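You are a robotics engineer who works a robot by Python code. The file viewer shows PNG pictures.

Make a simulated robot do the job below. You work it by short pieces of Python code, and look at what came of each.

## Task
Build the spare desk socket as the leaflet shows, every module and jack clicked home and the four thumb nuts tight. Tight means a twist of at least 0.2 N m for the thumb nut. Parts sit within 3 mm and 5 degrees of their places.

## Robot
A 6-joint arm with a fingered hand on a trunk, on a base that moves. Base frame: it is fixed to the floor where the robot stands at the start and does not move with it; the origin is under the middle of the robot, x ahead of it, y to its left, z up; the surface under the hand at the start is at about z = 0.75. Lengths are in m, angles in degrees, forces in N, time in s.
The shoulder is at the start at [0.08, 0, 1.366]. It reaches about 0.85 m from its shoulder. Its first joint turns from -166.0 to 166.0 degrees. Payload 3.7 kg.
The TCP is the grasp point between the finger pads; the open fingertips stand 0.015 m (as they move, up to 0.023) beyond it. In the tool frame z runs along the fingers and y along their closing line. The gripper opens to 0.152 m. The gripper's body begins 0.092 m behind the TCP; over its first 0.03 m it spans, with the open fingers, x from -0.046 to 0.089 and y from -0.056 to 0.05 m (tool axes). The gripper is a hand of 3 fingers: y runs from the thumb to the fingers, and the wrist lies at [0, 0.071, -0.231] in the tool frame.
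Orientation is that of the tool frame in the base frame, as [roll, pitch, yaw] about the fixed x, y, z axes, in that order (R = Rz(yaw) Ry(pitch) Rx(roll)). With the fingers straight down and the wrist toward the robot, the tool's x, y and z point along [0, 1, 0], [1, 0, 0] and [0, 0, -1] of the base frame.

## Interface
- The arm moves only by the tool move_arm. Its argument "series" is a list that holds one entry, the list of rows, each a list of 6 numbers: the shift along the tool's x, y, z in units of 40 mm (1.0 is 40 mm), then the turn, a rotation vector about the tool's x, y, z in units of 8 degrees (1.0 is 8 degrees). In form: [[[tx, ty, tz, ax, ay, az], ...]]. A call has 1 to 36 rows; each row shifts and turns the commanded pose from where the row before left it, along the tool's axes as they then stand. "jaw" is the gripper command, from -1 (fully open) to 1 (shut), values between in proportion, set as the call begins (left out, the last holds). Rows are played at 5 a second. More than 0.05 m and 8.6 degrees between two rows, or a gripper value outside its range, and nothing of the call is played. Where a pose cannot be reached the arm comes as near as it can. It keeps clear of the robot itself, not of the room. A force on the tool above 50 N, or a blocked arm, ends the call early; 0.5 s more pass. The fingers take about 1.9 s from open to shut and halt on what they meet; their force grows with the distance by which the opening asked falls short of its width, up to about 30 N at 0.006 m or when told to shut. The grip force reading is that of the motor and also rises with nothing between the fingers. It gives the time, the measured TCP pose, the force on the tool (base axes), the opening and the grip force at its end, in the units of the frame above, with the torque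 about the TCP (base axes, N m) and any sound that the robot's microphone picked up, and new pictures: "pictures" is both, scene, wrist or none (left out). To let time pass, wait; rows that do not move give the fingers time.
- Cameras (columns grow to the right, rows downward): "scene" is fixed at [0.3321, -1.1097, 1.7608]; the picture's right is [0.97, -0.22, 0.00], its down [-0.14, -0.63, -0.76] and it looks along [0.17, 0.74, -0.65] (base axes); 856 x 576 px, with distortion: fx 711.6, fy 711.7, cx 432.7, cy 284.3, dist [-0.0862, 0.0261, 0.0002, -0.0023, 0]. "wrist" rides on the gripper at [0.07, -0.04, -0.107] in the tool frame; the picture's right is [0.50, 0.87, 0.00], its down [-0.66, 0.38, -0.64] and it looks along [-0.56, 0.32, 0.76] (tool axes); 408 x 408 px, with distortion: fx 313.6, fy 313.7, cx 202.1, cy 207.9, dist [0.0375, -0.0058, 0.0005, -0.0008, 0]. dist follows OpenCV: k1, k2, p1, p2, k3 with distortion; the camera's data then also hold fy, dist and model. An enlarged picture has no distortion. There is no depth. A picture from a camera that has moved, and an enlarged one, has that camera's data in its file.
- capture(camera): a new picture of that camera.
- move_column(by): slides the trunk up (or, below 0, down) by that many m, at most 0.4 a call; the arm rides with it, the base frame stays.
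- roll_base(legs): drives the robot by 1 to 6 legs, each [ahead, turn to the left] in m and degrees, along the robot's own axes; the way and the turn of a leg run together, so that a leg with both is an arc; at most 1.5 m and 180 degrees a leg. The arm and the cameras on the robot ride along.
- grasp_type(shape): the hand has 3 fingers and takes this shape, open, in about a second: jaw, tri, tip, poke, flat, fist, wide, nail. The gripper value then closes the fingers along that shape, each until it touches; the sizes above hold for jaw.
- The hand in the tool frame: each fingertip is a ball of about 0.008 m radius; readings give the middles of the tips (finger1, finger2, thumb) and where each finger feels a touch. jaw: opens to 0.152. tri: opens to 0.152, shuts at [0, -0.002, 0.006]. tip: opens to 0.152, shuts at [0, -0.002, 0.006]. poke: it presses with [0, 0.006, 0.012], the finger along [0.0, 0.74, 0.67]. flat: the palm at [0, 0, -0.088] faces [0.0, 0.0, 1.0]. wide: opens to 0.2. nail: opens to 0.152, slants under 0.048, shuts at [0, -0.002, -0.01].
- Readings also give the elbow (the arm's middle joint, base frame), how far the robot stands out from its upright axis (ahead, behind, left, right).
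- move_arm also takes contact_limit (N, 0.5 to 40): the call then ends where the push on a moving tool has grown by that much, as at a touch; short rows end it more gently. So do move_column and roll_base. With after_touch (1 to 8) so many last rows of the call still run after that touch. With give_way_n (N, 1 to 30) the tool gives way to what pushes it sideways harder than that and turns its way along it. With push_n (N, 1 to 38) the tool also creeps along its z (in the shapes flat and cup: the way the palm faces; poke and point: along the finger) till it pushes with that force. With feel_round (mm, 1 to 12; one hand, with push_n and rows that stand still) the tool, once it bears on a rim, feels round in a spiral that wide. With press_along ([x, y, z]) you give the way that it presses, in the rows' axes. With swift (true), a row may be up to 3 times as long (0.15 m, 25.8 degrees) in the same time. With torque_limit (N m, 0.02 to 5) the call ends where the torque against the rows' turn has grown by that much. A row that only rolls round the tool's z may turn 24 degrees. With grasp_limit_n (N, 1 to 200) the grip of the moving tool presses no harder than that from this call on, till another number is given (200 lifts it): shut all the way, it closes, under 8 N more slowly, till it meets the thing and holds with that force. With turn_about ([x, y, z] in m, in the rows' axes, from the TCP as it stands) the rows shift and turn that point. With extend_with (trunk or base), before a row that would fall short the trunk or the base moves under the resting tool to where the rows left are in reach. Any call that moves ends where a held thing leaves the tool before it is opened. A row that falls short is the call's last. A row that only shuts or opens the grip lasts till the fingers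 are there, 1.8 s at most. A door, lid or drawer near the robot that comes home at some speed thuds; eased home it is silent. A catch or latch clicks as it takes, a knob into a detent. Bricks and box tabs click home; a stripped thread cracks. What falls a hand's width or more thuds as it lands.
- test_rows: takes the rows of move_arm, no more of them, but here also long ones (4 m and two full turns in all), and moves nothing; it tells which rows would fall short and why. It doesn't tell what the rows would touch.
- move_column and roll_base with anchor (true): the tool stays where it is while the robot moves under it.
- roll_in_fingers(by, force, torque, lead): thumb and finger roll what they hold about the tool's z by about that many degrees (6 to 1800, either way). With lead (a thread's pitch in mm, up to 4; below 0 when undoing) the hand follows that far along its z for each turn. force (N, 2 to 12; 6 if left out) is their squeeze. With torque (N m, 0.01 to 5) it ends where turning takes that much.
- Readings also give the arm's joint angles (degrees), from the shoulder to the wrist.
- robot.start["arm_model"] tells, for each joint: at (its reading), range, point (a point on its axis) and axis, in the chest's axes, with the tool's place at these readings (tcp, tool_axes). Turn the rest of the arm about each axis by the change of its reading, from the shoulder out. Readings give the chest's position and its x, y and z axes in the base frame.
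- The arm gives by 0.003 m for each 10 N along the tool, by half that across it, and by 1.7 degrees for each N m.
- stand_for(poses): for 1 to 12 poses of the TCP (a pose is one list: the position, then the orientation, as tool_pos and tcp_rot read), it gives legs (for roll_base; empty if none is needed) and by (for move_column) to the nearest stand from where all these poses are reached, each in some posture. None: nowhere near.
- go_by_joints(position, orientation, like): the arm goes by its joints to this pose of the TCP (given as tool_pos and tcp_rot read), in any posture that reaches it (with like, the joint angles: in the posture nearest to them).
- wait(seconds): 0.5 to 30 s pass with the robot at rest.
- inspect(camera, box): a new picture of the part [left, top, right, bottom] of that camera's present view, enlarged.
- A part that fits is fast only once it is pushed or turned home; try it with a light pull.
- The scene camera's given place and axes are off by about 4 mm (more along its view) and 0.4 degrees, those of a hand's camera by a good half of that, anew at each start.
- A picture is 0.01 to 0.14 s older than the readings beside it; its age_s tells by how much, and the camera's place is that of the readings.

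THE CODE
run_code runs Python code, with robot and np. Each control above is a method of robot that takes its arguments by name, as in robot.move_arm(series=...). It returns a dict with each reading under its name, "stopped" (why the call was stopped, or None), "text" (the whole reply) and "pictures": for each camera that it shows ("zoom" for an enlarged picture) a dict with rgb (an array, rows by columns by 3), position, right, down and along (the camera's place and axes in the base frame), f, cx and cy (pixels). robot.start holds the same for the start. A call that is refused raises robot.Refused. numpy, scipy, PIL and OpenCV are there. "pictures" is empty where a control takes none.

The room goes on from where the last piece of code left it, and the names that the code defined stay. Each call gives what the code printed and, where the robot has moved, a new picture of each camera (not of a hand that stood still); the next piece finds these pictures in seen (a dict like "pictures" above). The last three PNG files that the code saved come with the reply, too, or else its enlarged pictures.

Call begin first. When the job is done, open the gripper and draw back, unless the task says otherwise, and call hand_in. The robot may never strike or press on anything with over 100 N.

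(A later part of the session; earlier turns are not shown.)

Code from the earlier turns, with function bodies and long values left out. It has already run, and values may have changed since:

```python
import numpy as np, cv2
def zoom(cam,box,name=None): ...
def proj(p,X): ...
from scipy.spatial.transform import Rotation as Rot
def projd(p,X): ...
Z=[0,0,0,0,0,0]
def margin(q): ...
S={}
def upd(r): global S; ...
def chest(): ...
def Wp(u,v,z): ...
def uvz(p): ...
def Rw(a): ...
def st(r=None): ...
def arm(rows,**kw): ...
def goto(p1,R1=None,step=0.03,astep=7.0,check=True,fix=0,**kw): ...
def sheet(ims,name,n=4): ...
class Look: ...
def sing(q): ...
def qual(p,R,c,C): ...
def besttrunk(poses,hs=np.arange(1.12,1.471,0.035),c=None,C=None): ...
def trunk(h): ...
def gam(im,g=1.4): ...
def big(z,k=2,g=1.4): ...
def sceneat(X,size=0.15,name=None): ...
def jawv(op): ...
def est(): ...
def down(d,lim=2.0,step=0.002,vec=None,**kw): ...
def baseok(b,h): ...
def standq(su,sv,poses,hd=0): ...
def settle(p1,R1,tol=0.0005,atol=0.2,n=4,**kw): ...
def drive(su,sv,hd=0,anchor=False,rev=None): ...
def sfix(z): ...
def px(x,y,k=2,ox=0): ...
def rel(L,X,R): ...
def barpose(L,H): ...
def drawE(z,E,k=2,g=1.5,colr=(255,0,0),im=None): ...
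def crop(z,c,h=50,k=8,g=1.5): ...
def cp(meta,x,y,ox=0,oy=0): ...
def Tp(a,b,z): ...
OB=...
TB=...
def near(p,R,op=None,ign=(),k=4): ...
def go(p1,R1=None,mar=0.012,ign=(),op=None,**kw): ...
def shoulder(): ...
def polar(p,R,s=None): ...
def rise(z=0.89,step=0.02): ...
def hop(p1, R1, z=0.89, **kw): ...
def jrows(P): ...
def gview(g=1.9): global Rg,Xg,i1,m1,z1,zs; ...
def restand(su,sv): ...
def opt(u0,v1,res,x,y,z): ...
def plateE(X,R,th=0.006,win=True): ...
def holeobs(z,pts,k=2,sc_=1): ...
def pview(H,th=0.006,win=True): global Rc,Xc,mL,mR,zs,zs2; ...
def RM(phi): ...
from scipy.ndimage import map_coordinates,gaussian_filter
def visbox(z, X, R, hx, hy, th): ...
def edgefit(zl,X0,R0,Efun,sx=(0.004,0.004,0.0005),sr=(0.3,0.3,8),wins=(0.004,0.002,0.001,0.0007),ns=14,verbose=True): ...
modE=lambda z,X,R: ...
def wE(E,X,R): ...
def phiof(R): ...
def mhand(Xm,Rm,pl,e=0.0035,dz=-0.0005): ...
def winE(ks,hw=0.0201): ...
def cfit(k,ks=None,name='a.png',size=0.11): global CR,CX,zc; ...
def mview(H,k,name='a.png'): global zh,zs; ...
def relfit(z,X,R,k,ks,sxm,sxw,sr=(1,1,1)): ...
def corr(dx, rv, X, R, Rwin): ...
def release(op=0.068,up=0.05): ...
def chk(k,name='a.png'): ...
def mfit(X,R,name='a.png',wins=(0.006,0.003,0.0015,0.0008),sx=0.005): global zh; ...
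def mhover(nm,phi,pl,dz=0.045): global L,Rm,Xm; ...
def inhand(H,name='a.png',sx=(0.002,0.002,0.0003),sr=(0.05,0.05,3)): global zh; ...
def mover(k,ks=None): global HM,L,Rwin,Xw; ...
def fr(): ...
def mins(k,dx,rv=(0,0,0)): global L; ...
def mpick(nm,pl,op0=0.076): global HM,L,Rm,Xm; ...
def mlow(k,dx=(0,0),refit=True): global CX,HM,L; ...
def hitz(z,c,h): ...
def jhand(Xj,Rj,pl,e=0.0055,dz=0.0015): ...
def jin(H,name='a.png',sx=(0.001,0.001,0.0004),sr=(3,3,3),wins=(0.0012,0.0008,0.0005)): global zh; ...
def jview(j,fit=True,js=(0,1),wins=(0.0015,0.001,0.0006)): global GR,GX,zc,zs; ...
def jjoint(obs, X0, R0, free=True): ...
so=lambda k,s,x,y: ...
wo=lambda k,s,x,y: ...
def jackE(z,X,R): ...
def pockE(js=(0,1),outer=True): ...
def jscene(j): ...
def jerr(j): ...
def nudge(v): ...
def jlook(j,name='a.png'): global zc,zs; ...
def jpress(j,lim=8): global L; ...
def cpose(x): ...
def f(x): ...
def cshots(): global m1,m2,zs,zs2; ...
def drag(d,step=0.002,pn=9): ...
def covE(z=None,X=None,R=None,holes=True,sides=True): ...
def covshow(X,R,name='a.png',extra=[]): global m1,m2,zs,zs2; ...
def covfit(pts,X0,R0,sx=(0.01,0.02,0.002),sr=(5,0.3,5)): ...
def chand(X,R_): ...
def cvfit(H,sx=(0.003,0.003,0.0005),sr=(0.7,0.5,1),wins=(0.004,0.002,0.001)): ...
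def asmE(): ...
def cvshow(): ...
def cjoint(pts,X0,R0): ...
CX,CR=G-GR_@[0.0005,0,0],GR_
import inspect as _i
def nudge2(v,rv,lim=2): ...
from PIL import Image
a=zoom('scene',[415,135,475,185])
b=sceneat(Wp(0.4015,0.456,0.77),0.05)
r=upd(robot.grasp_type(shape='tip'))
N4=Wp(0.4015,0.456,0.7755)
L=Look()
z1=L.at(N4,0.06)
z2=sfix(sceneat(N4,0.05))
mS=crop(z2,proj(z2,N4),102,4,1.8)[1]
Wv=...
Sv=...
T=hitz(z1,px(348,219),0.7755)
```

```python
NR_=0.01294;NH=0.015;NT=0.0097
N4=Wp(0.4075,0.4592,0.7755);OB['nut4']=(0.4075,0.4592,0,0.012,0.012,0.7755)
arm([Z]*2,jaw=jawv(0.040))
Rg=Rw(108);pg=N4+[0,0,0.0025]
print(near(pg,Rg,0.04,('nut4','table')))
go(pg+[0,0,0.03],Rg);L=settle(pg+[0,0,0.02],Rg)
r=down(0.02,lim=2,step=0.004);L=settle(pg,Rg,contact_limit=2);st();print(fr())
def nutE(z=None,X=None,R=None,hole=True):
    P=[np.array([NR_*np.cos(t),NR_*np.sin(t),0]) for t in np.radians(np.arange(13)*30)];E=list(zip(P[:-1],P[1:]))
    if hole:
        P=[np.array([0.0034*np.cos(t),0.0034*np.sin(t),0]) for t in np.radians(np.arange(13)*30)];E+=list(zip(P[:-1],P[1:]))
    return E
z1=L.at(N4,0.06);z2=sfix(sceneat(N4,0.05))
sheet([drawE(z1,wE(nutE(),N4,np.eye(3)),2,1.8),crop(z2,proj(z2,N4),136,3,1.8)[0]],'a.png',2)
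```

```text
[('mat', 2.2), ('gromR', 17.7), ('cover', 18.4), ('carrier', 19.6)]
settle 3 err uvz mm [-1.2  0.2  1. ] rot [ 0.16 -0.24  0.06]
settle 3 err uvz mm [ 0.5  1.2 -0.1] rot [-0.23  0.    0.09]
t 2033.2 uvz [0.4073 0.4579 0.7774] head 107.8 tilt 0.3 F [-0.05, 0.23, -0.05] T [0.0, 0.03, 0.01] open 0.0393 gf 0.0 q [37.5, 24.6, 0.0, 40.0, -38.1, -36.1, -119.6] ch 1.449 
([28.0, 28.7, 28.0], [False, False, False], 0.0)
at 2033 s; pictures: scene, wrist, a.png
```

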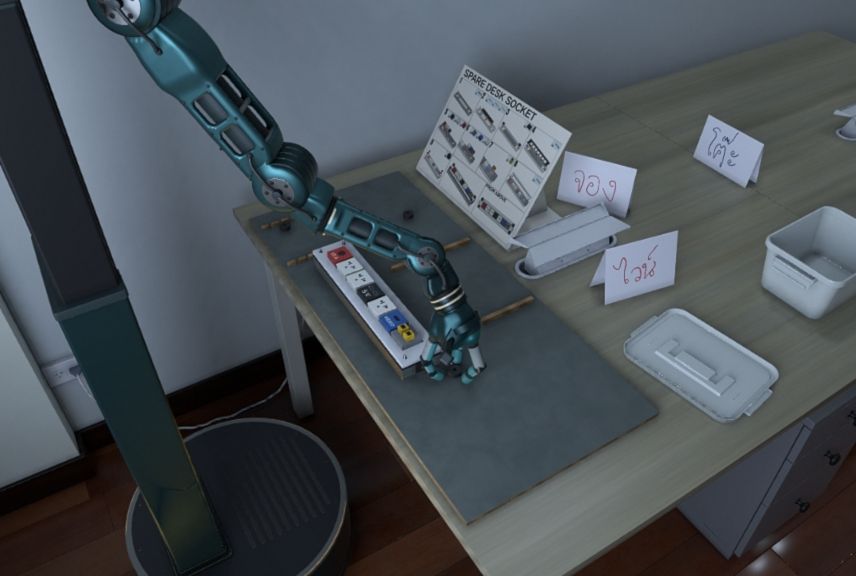

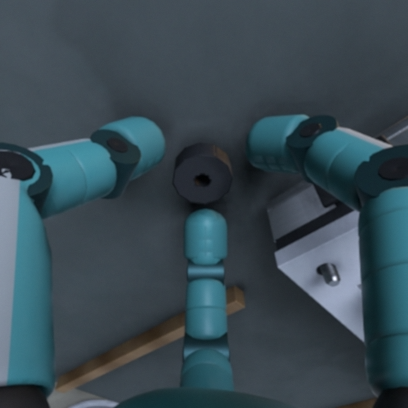

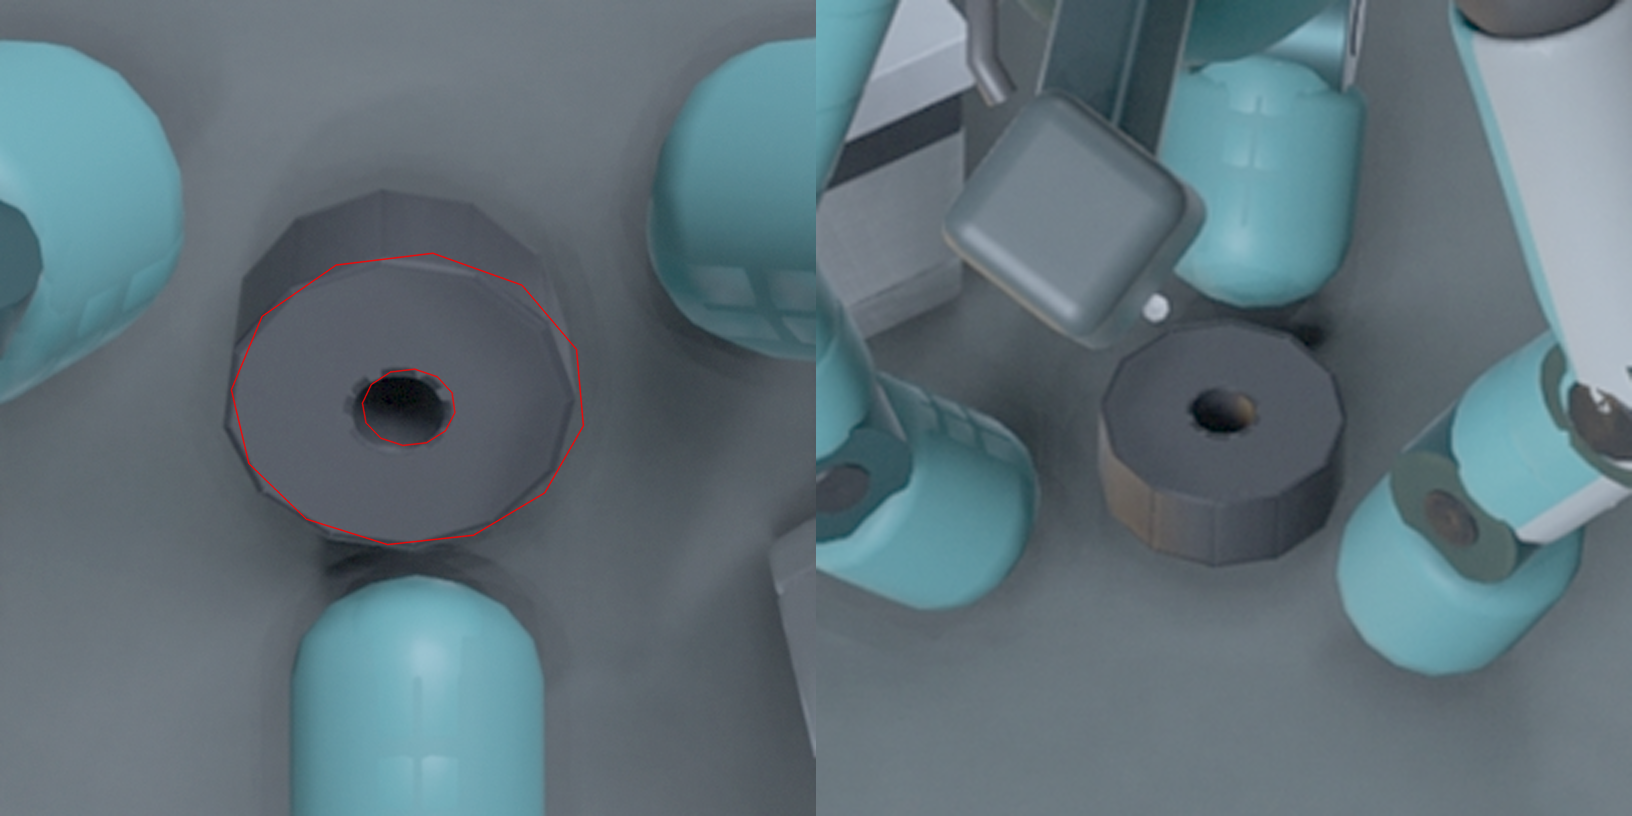

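```python
for op in(0.032,0.028,0.024,0.020):
    arm([Z]*3,jaw=jawv(op),grasp_limit_n=5);print(op,fr(),S['opening'])
st()
L=Look();za=L.at(N4,0.08)
t0=S['clock']
r=upd(robot.roll_in_fingers(by=20,force=4));print(r['text'])
L=Look();zb=L.at(N4,0.08);sheet([big(za,2,1.8),big(zb,2,1.8)],'a.png',2)
```

```text
0.032 ([22.8, 23.0, 24.2], [False, False, False], 0.0) 0.0307
0.028 ([20.2, 18.1, 20.9], [True, True, True], 2.2) 0.0272
0.024 ([18.4, 18.1, 19.8], [True, True, True], 4.7) 0.025
0.02 ([18.4, 18.1, 20.1], [True, True, True], 5.1) 0.0253
t 2037.1 uvz [0.4073 0.458  0.7775] head 107.8 tilt 0.3 F [-0.09, 0.13, -0.03] T [0.01, -0.02, 0.02] open 0.0253 gf 5.1 q [37.5, 24.6, 0.0, 40.0, -38.1, -36.1, -119.6] ch 1.449 
   | touch: [[0.011, 0.0054, 0.0048], [-0.0103, 0.0058, 0.0056], [0.0006, -0.0136, 0.0049]]
clock: 2040.2
tool_pos: [0.5659, -0.2355, 0.7777]
tcp_rot: [-179.8, 0.2, -143.1]
ft_force: [-0.5, -0.7, 1.1]
mean force: [-0.1, 0.07, 0.52]
ft_torque: [-0.03, 0.03, -0.03]
opening: 0.0251
grip_force: 3.9
shape: tip
fingertips: [[0.0159, 0.0093, 0.0042], [-0.0158, 0.0089, 0.0049], [-0.0004, -0.0202, 0.0062]]
touch: [[0.0115, 0.0065, 0.0047], [-0.0107, 0.0056, 0.0048], [0.0002, -0.0132, 0.0061]]
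joint angles: [37.5, 24.6, 0.0, 40.1, -38.1, -36.1, -119.7]
elbow: [0.3113, -0.1098, 1.1529]
trunk travel left (down, up): [-0.809, 0.031]
robot x, y, heading: [0.0691, -0.0768, 19.2]
stands out: [0.469, 0.268, 0.304, 0.392]
chest position: [0.0711, -0.0818, 1.4488]
chest axes: [[0.9442, 0.3293, 0.0001], [-0.3293, 0.9442, 0.0], [-0.0001, 0.0, 1.0]]
fingers rolled: 0.0
strokes: 0
stopped: the wrist has no room to roll
at 2041 s; pictures: scene, wrist, a.png
```

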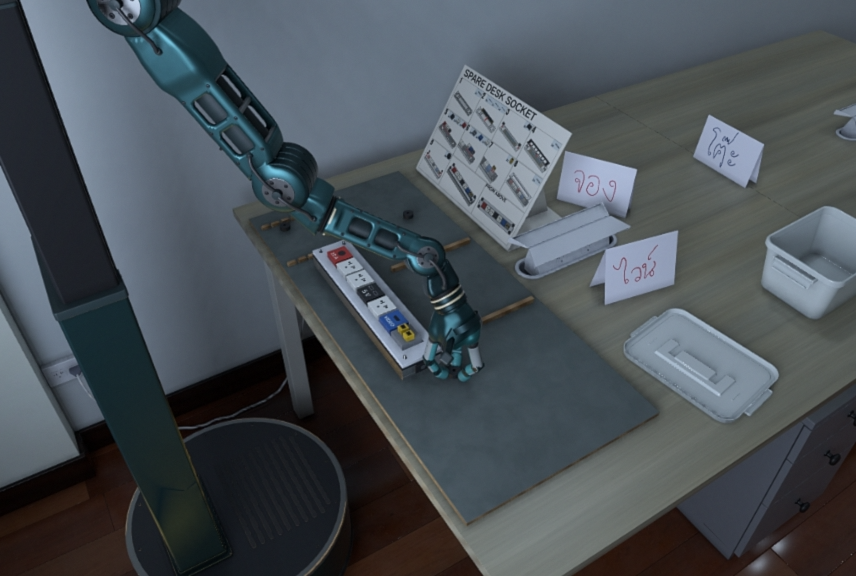

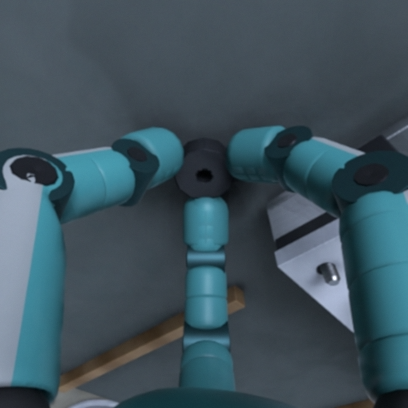

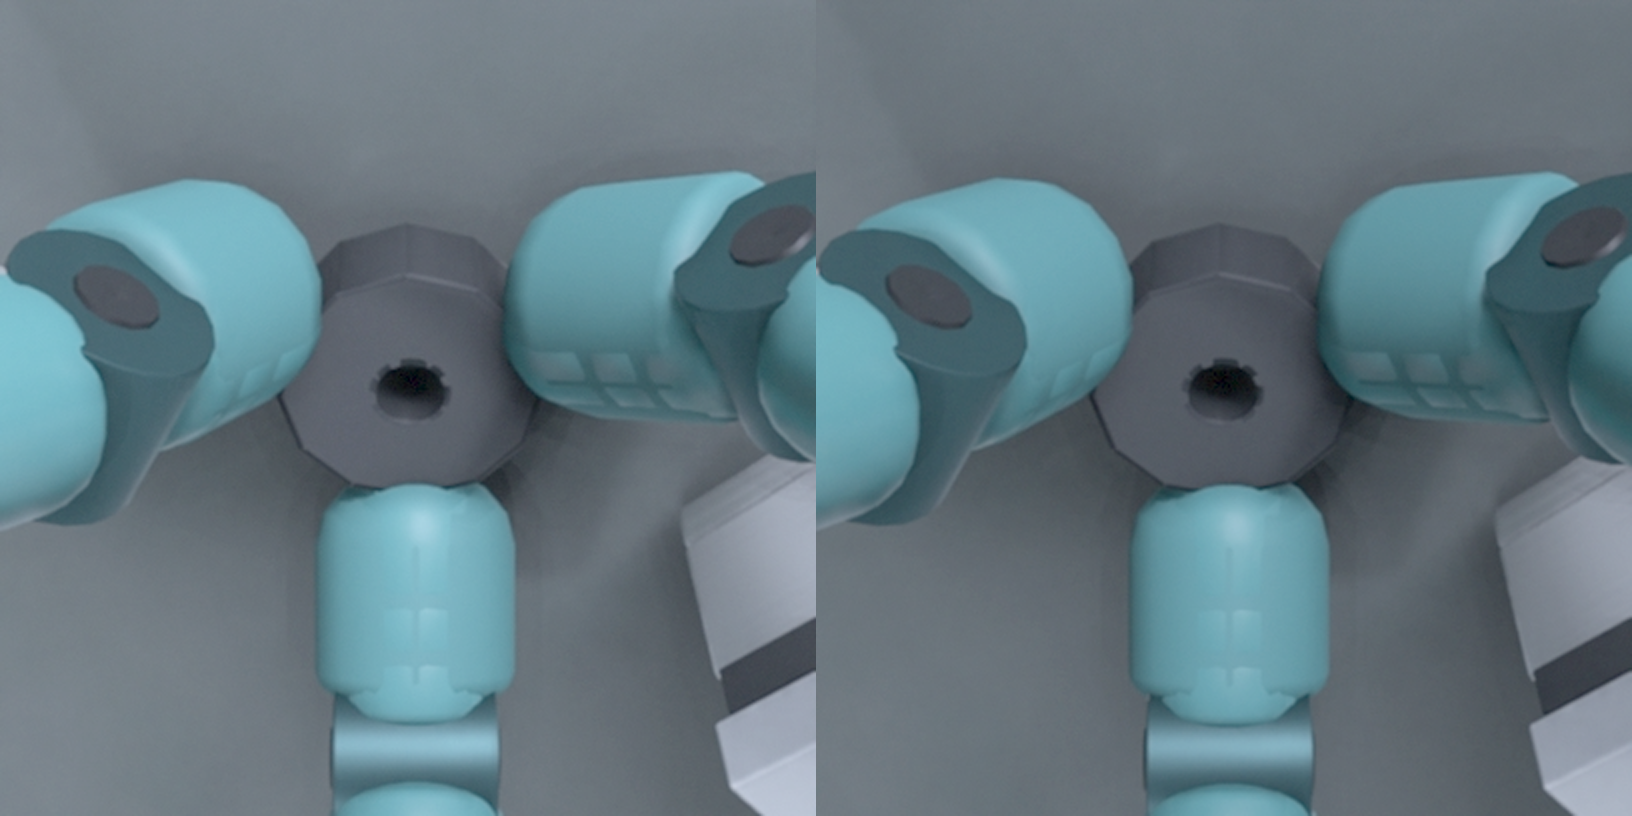

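```python
arm([Z]*3,jaw=jawv(0.016),grasp_limit_n=7);print(fr())
L=Look();z1=L.at(N4,0.06)
def nutfit(z,X0,sx=(0.002,0.002,0.0002)):
    best=None
    for an in(0,10,20):
        R0=Rot.from_euler('z',an,degrees=True).as_matrix()
        X,R=edgefit([z],X0,R0,lambda z,X,R:nutE(hole=False),sx=sx,sr=(0.3,0.3,10),wins=(0.0015,0.0007,0.0004),ns=30,verbose=False)
        im=gaussian_filter(gam(z['rgb'],1.5).astype(float).mean(2),1.0);g=np.hypot(*np.gradient(im))
        P=np.array([X+R@(a+(b-a)*t) for a,b in nutE(hole=False) for t in np.linspace(0,1,8)]);uv=projd(z,P)
        sc_=np.minimum(map_coordinates(g,[uv[:,1],uv[:,0]],order=1),5).mean()
        if best is None or sc_>best[0]:best=(sc_,X,R)
    return best[1:]
X,R=nutfit(z1,np.r_[L.p[:2],0.7755]);HN=rel(L,X,R);print(np.round(uvz(X),4),HN[0].round(4))
Image.fromarray(drawE(z1,wE(nutE(),X,R),2,1.8)).save('a.png')
p,R=est();goto(p+[0,0,0.016],R,step=0.004,check=False);del OB['nut4'];go(p+[0,0,0.075],R);st();print(fr())
STUD={'Rf':(0.186,0.028),'Rn':(0.186,-0.028),'Lf':(-0.186,0.028),'Ln':(-0.186,-0.028)}
for k,c in(('Rf',117),('Rn',63)):
  for z in(0.827,0.8205):
    print(k,z,[(h,near(Tp(*STUD[k],z),Rw(h),0.034,('stud','cover','carrier','t_'),1)[0]) for h in range(c-36,c+37,9)])
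```

```text
([18.4, 17.5, 20.1], [True, True, True], 6.5)
[0.4084 0.4576 0.7755] [ 0.0009 -0.0011  0.0026]
t 2044.4 uvz [0.4063 0.4571 0.8518] head 107.9 tilt 0.2 F [0.1, -0.1, -0.9] T [0.0, -0.03, -0.03] open 0.0258 gf 7.2 q [37.4, 17.3, 0.0, 69.2, -26.5, -54.8, -135.9] ch 1.449 
   | touch: [[0.0107, 0.0063, 0.0048], [-0.0095, 0.0044, 0.0051], [0.0021, -0.0138, 0.0047]]
([18.4, 17.5, 20.1], [True, True, True], 7.2)
Rf 0.827 [(81, ('j1', -3.3)), (90, ('j1', 0.2)), (99, ('j1', 4.2)), (108, ('m6', 7.7)), (117, ('m6', 11.4)), (126, ('m6', 8.9)), (135, ('m6', 5.6)), (144, ('m6', 2.3)), (153, ('m6', -0.5))]
Rf 0.8205 [(81, ('j1', -5.7)), (90, ('j1', -1.7)), (99, ('m6', 2.5)), (108, ('m6', 6.3)), (117, ('m6', 10.1)), (126, ('m6', 7.5)), (135, ('m6', 3.8)), (144, ('m6', -0.0)), (153, ('m6', -3.9))]
Rn 0.827 [(27, ('m6', -0.4)), (36, ('m6', 2.4)), (45, ('m6', 5.7)), (54, ('m6', 9.0)), (63, ('m6', 11.3)), (72, ('m6', 7.7)), (81, ('j1', 4.1)), (90, ('j1', 0.1)), (99, ('j1', -3.3))]
Rn 0.8205 [(27, ('m6', -3.8)), (36, ('m6', 0.1)), (45, ('m6', 3.9)), (54, ('m6', 7.6)), (63, ('m6', 10.1)), (72, ('m6', 6.2)), (81, ('m6', 2.4)), (90, ('j1', -1.8)), (99, ('j1', -5.7))]
at 2044 s; pictures: scene, wrist, a.png
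```

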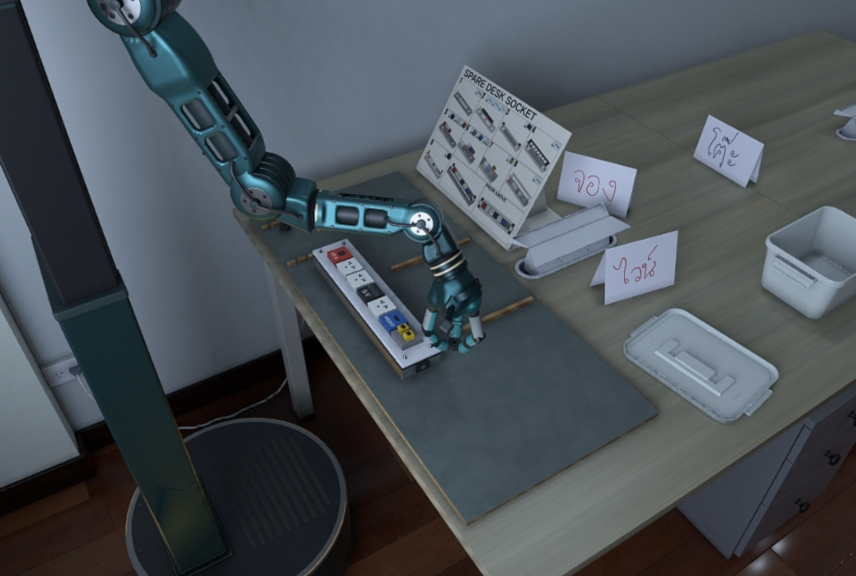

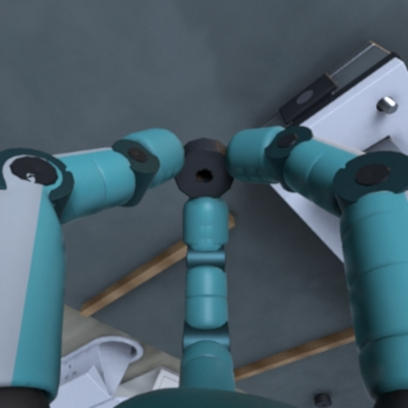

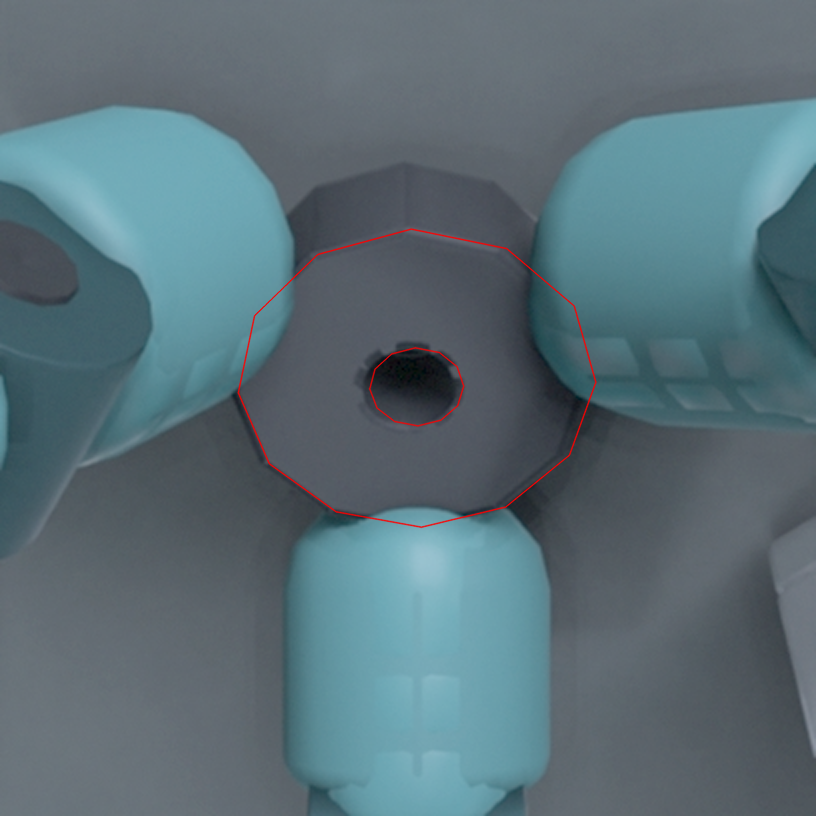

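```python
WIN={'Rf':(138,99),'Rn':(81,42),'Lf':(144,105),'Ln':(75,36)}
def wposes(k,off=0): return [(Tp(*STUD[k],z),Rw(h+off)) for h in np.linspace(*WIN[k],3) for z in(0.820,0.845)]
print(shoulder())
for k in STUD:
    for off in(-240,-120,0,120):
        h,sc_=besttrunk(wposes(k,off))
        if max(sc_)>0:print(k,off,'here',round(h,3),sc_)
import time
t0=time.time()
for k in STUD:
    out=[]
    for off in(0,120):
      for su in np.arange(-0.03,0.66,0.04):
        for sv in np.arange(0.04,0.22,0.04):
            if not all(baseok(np.array([su,sv-0.08]),h) for h in(-60,0,60)):continue
            a=[polar(p,R,[su,sv]) for p,R in wposes(k,off)]
            out.append((min(min((d-0.28)*300,(0.52-d)*300,rl-88,170-rl) for d,_,rl,_ in a),off,su,sv))
    out.sort(reverse=True)
    for s_,off,su,sv in out[:4]:print(k,off,'%.2f %.2f %.0f'%(su,sv,s_),standq(su,sv,wposes(k,off)))
print(time.time()-t0)
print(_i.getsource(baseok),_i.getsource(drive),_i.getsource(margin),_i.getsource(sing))
```

```text
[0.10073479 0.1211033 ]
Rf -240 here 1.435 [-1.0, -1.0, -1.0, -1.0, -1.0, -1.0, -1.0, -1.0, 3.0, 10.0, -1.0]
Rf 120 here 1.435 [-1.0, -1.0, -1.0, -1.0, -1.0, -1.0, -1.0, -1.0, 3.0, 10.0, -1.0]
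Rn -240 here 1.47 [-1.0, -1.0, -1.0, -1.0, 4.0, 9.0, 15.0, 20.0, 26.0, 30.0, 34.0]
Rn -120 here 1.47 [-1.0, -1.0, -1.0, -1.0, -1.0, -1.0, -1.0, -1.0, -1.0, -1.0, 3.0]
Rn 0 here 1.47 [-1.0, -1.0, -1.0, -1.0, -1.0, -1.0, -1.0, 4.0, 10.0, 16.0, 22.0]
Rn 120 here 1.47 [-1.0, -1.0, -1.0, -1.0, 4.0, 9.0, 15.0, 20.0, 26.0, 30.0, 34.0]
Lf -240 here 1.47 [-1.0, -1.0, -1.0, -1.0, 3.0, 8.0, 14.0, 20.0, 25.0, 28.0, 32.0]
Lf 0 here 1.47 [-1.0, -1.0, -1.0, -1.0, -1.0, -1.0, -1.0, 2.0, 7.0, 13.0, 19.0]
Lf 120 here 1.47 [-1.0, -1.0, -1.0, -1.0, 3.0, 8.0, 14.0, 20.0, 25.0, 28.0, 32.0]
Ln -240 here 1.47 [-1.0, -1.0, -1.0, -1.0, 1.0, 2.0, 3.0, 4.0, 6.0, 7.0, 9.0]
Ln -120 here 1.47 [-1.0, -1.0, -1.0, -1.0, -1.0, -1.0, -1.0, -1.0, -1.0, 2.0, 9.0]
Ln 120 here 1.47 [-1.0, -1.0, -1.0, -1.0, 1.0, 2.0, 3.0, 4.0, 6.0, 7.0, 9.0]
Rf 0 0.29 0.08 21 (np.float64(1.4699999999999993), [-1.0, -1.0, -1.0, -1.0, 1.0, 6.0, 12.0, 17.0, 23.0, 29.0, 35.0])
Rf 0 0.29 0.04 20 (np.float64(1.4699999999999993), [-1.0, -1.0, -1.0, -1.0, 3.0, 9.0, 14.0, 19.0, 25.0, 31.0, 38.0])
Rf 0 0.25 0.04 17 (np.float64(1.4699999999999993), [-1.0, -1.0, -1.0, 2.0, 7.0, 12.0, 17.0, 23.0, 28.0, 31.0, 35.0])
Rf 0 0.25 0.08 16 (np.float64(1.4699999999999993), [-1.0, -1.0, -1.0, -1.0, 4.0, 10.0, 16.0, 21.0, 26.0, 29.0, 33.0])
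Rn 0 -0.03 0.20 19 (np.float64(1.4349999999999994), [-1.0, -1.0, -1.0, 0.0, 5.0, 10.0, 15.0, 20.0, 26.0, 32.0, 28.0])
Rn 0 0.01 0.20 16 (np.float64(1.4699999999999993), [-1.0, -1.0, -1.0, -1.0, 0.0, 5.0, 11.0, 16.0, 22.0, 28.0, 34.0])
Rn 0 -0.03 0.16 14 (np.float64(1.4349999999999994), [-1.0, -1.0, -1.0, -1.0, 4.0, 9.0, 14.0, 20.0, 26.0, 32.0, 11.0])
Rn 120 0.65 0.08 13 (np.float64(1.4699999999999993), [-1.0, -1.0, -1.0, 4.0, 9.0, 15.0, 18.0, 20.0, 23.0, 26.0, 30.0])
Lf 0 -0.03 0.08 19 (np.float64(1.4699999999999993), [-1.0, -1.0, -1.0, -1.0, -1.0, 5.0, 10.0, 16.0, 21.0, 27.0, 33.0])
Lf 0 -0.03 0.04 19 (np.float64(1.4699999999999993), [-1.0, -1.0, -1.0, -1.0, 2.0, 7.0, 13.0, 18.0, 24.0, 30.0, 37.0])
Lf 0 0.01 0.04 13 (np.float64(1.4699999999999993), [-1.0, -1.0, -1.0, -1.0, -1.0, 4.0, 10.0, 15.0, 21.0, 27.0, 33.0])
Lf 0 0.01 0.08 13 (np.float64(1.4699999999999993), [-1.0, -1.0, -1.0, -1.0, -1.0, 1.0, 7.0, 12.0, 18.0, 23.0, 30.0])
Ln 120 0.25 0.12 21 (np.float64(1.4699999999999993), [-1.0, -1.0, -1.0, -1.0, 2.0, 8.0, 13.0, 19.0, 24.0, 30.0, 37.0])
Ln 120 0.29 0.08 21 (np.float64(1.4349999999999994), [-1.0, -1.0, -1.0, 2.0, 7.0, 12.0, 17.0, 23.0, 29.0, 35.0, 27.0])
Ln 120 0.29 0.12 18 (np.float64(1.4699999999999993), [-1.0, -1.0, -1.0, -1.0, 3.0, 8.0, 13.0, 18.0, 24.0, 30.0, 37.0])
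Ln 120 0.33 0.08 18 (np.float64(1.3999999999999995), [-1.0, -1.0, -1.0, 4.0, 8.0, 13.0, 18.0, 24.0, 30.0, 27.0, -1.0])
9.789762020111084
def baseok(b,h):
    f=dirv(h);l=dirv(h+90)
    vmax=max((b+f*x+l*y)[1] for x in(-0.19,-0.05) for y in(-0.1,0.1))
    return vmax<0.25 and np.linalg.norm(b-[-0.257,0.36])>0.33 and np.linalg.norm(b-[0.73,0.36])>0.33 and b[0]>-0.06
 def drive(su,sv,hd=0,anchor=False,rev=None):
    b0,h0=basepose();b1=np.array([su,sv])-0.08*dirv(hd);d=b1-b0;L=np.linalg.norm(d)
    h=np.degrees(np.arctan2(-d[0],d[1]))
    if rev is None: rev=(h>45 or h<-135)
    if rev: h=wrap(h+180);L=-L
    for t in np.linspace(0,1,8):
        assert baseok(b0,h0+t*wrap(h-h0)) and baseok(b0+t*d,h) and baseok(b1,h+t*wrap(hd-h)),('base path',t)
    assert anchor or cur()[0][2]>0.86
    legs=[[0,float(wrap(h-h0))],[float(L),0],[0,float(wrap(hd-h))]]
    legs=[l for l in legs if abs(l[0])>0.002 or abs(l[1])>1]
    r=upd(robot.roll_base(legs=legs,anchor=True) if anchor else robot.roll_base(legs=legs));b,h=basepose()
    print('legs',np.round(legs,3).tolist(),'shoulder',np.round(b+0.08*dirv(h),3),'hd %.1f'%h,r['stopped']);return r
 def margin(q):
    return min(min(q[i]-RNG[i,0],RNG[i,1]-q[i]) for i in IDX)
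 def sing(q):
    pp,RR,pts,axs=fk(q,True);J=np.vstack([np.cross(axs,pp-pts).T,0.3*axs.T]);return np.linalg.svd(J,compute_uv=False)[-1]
at 2044 s; pictures: none, as the robot has not moved
```

```python
trunk(1.468)
SP={k:CX+CR@[a,b,0.015] for k,(a,b) in STUD.items()}
print({k:np.round(uvz(v),4) for k,v in SP.items()})
def handn(Xtop,R): return Xtop-R@HN[0]
K='Rn';Rk=Rw(79)
go(handn(SP[K]+[0,0,NH+0.028],Rk),Rk);st()
L=settle(handn(SP[K]+[0,0,NH+0.028],Rk),Rk)
def studE(P):
    E=[(P,P-[0,0,0.007])]
    for r_,dz in((0.003,-0.002),(0.0038,-0.007)):
        Q=[P+[r_*np.cos(t),r_*np.sin(t),dz] for t in np.radians(np.arange(13)*30)];E+=list(zip(Q[:-1],Q[1:]))
    return E
def nutshow(K,size=0.06,name='a.png'):
    global z1,z2,mS
    X,R=barpose(L,HN);z1=L.at((X+SP[K])/2,size);z2=sfix(sceneat(SP[K],0.05))
    i2,mS=crop(z2,proj(z2,SP[K]+[0,0,0.008]),136,3,1.6);x0,y0,k=mS
    E=wE(nutE(),X,R)+[(X,X-R[:,2]*NH)]
    im=drawE(z2,studE(SP[K]),3,im=drawE(z2,E,3,1.6),colr=(0,255,0));im=np.pad(im,((600,600),(600,600),(0,0)))[y0*3+600:y0*3+1416,x0*3+600:x0*3+1416]
    sheet([drawE(z1,studE(SP[K]),2,im=drawE(z1,E,2,1.6),colr=(0,255,0)),im],name,2)
    print('nut bottom vs stud tip',np.round(uvz(X-R[:,2]*NH-SP[K])*1000,1))
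nutshow(K,0.08)
```

```text
{'Rf': array([0.3557, 0.4374, 0.8107]), 'Rn': array([0.3555, 0.3814, 0.8107]), 'Lf': array([-0.0163,  0.4384,  0.8107]), 'Ln': array([-0.0165,  0.3824,  0.8107])}
t 2047.0 uvz [0.3545 0.3822 0.8562] head 79.3 tilt 0.4 F [-0.3, 0.0, -0.2] T [-0.03, 0.01, -0.01] open 0.0255 gf 7.0 q [34.1, 6.3, 0.0, 81.4, -38.2, -73.8, -106.7] ch 1.468 
   | touch: [[0.0111, 0.0055, 0.0049], [-0.0097, 0.005, 0.0046], [0.0009, -0.013, 0.0051]]
settle 3 err uvz mm [ 0.4 -0.4 -0.2] rot [-0.12  0.28 -0.23]
nut bottom vs stud tip [-0.3  0.4 28.2]
at 2051 s; pictures: scene, wrist, a.png
```

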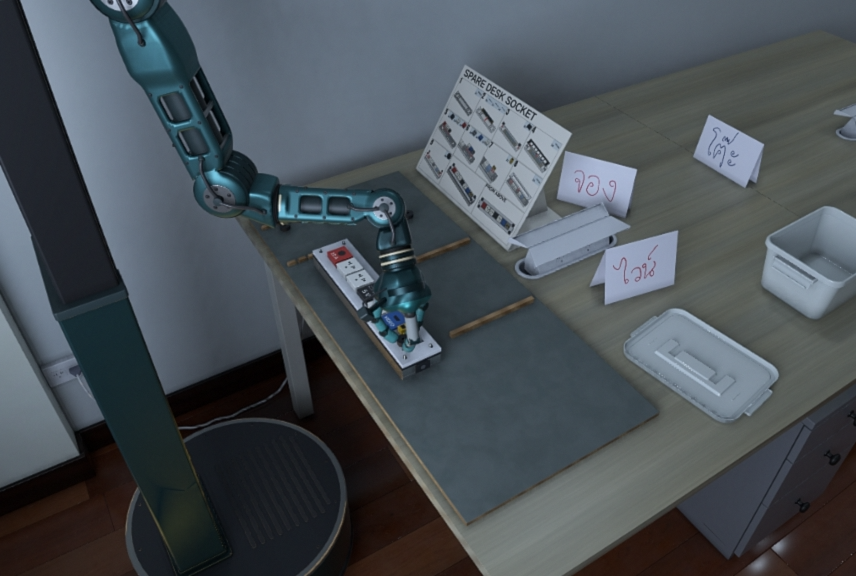

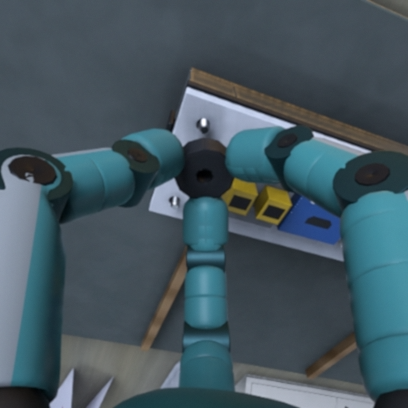

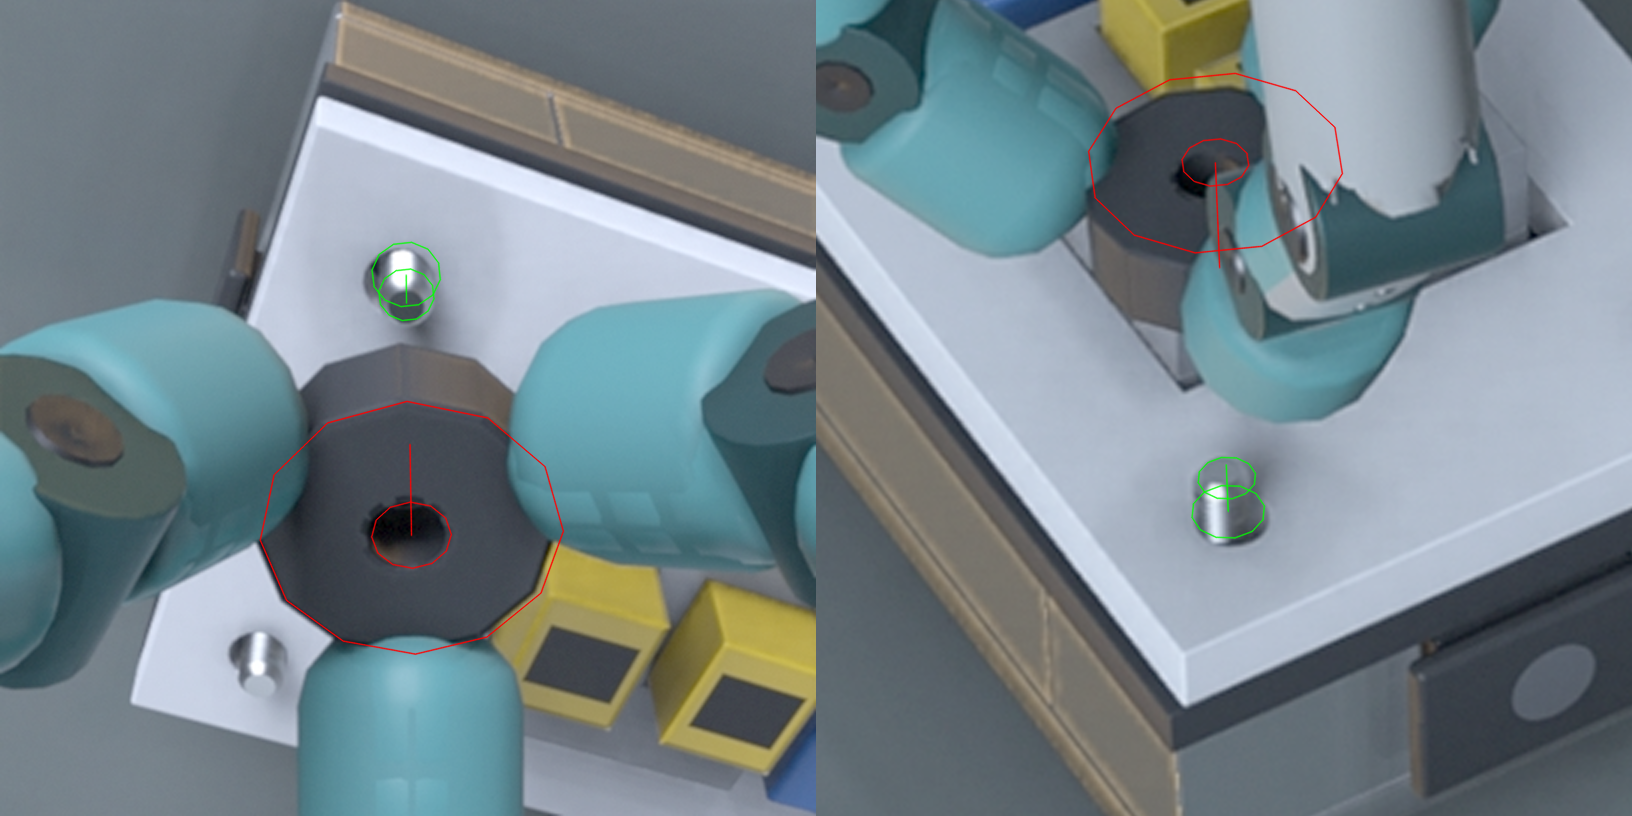

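```python
SP[K]=SP[K]+(hitz(z1,px(405,306),0.8107)-SP[K])*0.7;print(np.round(uvz(SP[K]),4))
HN=(HN[0]+L.R.T@(hitz(z1,px(408,533),barpose(L,HN)[0][2])-barpose(L,HN)[0]),HN[1]);print(HN[0])
pt=handn(SP[K]+[0,0,NH+0.003],Rk)
goto(pt,Rk,step=0.008,check=False,contact_limit=2);L=settle(pt,Rk,tol=0.0004,n=5,contact_limit=2)
r=down(0.009,lim=1.5,step=0.001);st();L=Look();print(S['mean force']);nutshow(K,0.07)
```

```text
[0.3555 0.3817 0.8107]
[ 0.00098559 -0.00146591  0.00263113]
settle 4 err uvz mm [0.2 0.6 0.5] rot [-0.38 -0.25  0.25]
t 2060.3 uvz [0.3544 0.3826 0.8238] head 78.9 tilt 0.4 F [0.4, 0.4, -1.3] T [0.02, 0.03, 0.02] open 0.0245 gf 7.5 q [34.3, 7.5, 0.0, 72.9, -39.4, -67.9, -101.5] ch 1.468 STOP:stopped in row 8: the force on the tool changed by as much as was asked; the commanded pose now lies on the row's line, as far along as the tool got
   | touch: [[0.011, 0.0061, 0.0047], [-0.0093, 0.005, 0.0048], [0.0012, -0.0133, 0.0049]]
   | stopped in row 8: the force on the tool changed by as much as was asked; the commanded pose now lies on the row's line, as far along as the tool got
[0.1, 0.39, -1.62]
nut bottom vs stud tip [-0.   0.3 -4.2]
at 2061 s; pictures: scene, wrist, a.png
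```

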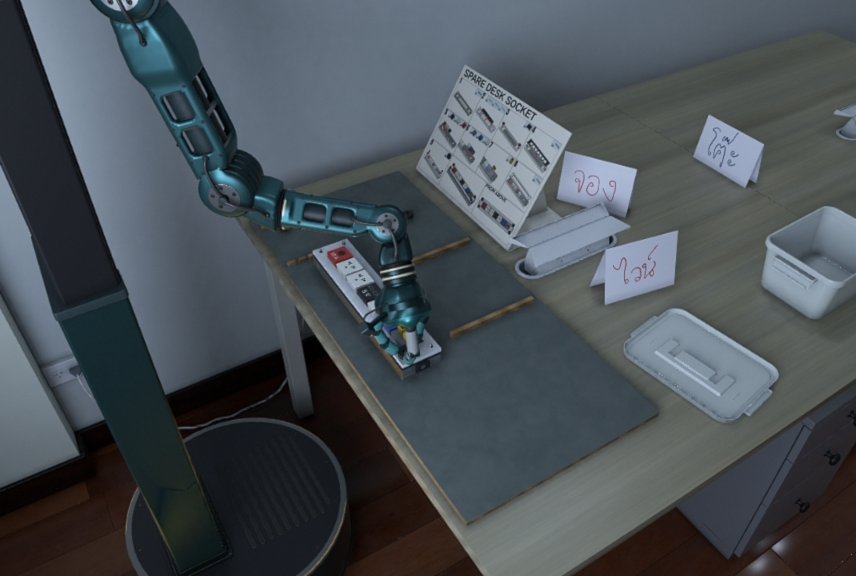

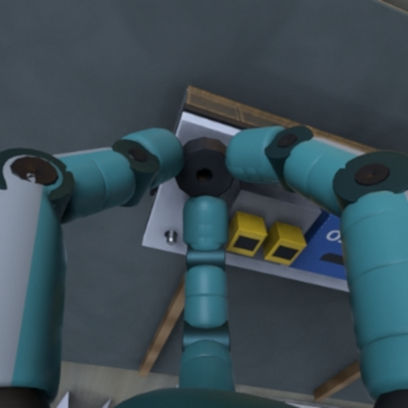

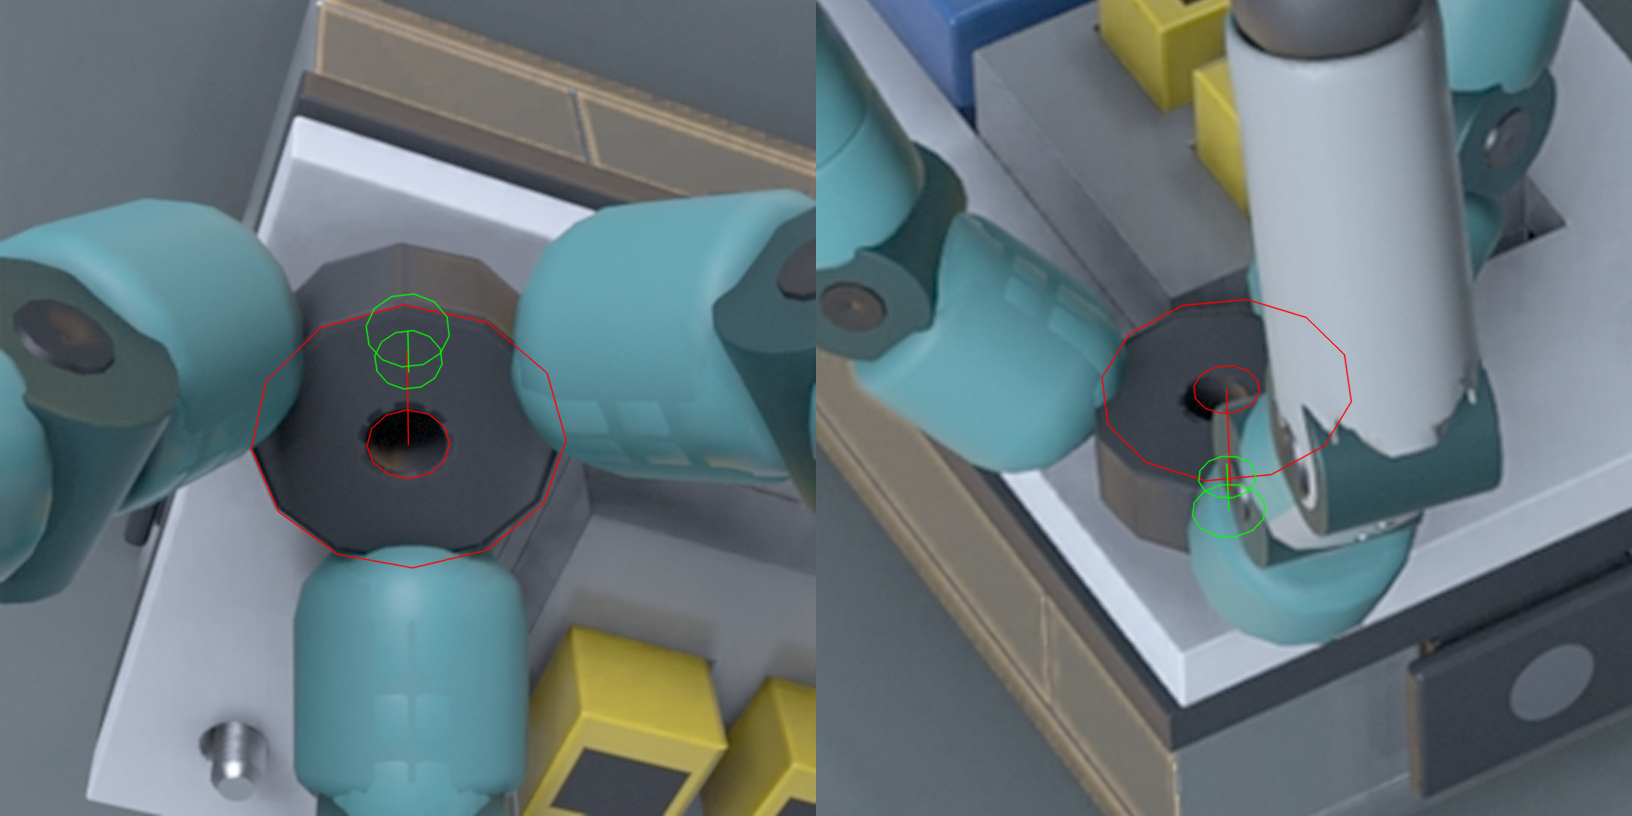

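```python
CN=[float(HN[0][0]),float(HN[0][1]),0.0]
def turnrows(a,dz=0,step=6):
    n=int(np.ceil(abs(a)/step-1e-6));return [[0,0,dz/n/0.04,0,0,a/n/8] for _ in range(n)]
r=arm(turnrows(36,0.0004)+[Z,Z],turn_about=CN,torque_limit=0.12);st();print(fr())
L=Look();nutshow(K,0.07)
```

```text
t 2062.9 uvz [0.3538 0.3829 0.8246] head 43.1 tilt 0.2 F [-0.12, -0.59, 0.19] T [0.0, 0.06, 0.01] open 0.0251 gf 6.3 q [33.6, 16.2, 0.0, 60.4, -38.6, -88.0, -71.0] ch 1.468 
   | touch: [[0.0111, 0.0053, 0.0054], [-0.0104, 0.0063, 0.0052], [0.0007, -0.0143, 0.0057]]
([18.4, 17.5, 19.8], [True, True, True], 6.3)
nut bottom vs stud tip [-0.1 -0.1 -3.8]
at 2063 s; pictures: scene, wrist, a.png
```

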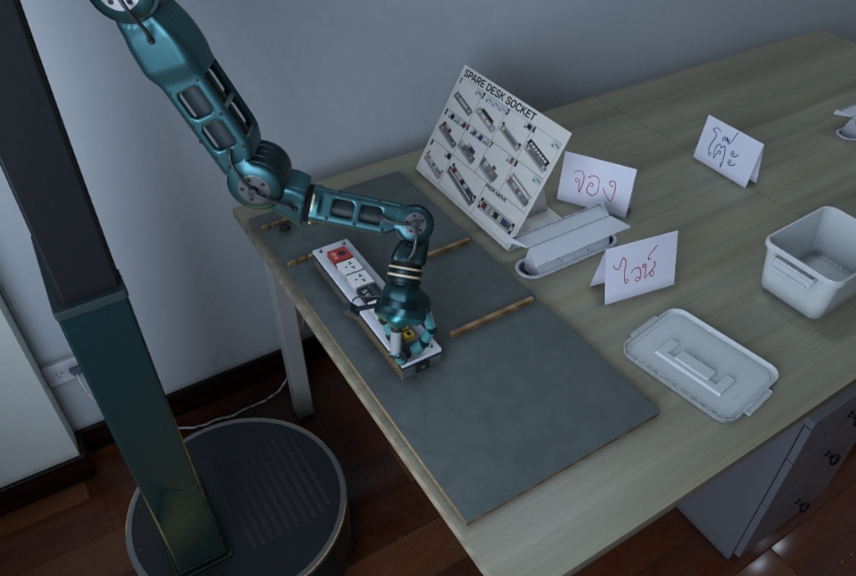

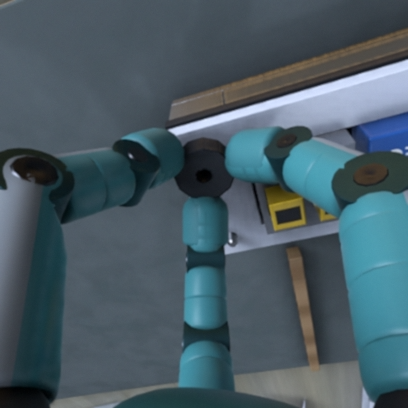

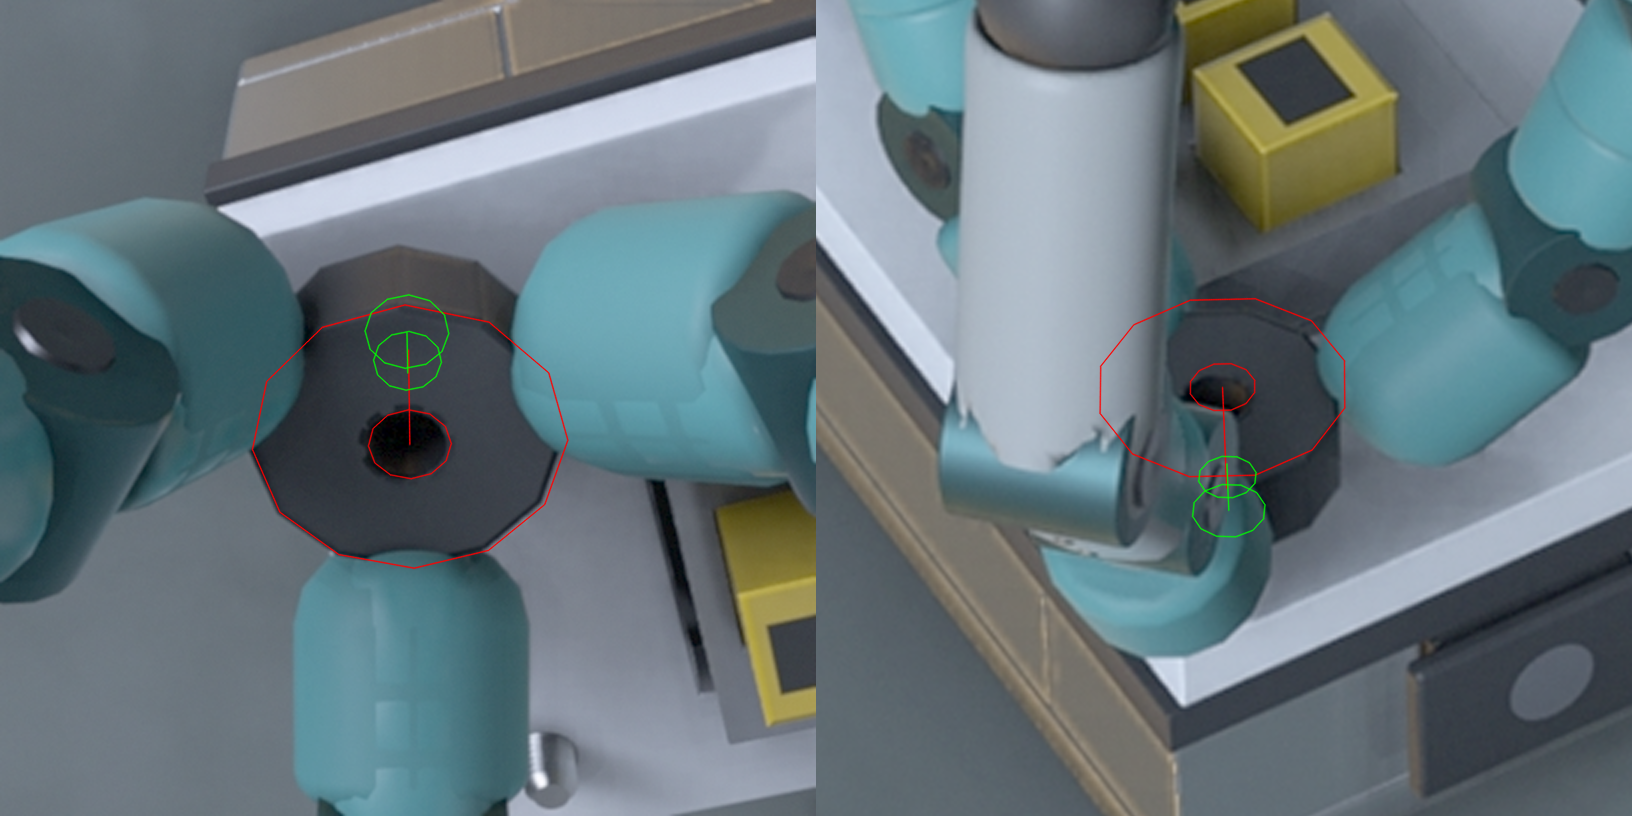

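```python
r=arm([Z]+turnrows(-36,0,8)+[Z],turn_about=CN,jaw=jawv(0.034));st();print(fr())
L=Look();nutshow(K,0.07)
```

```text
t 2065.9 uvz [0.3541 0.3809 0.8248] head 79.2 tilt 0.1 F [-0.2, 0.2, -0.9] T [0.03, 0.01, -0.01] open 0.0345 gf 0.2 q [34.2, 7.4, 0.0, 72.9, -39.5, -67.7, -101.7] ch 1.468 
([23.6, 25.7, 25.0], [False, False, False], 0.2)
nut bottom vs stud tip [-1.5 -0.  -4. ]
at 2066 s; pictures: scene, wrist, a.png
```

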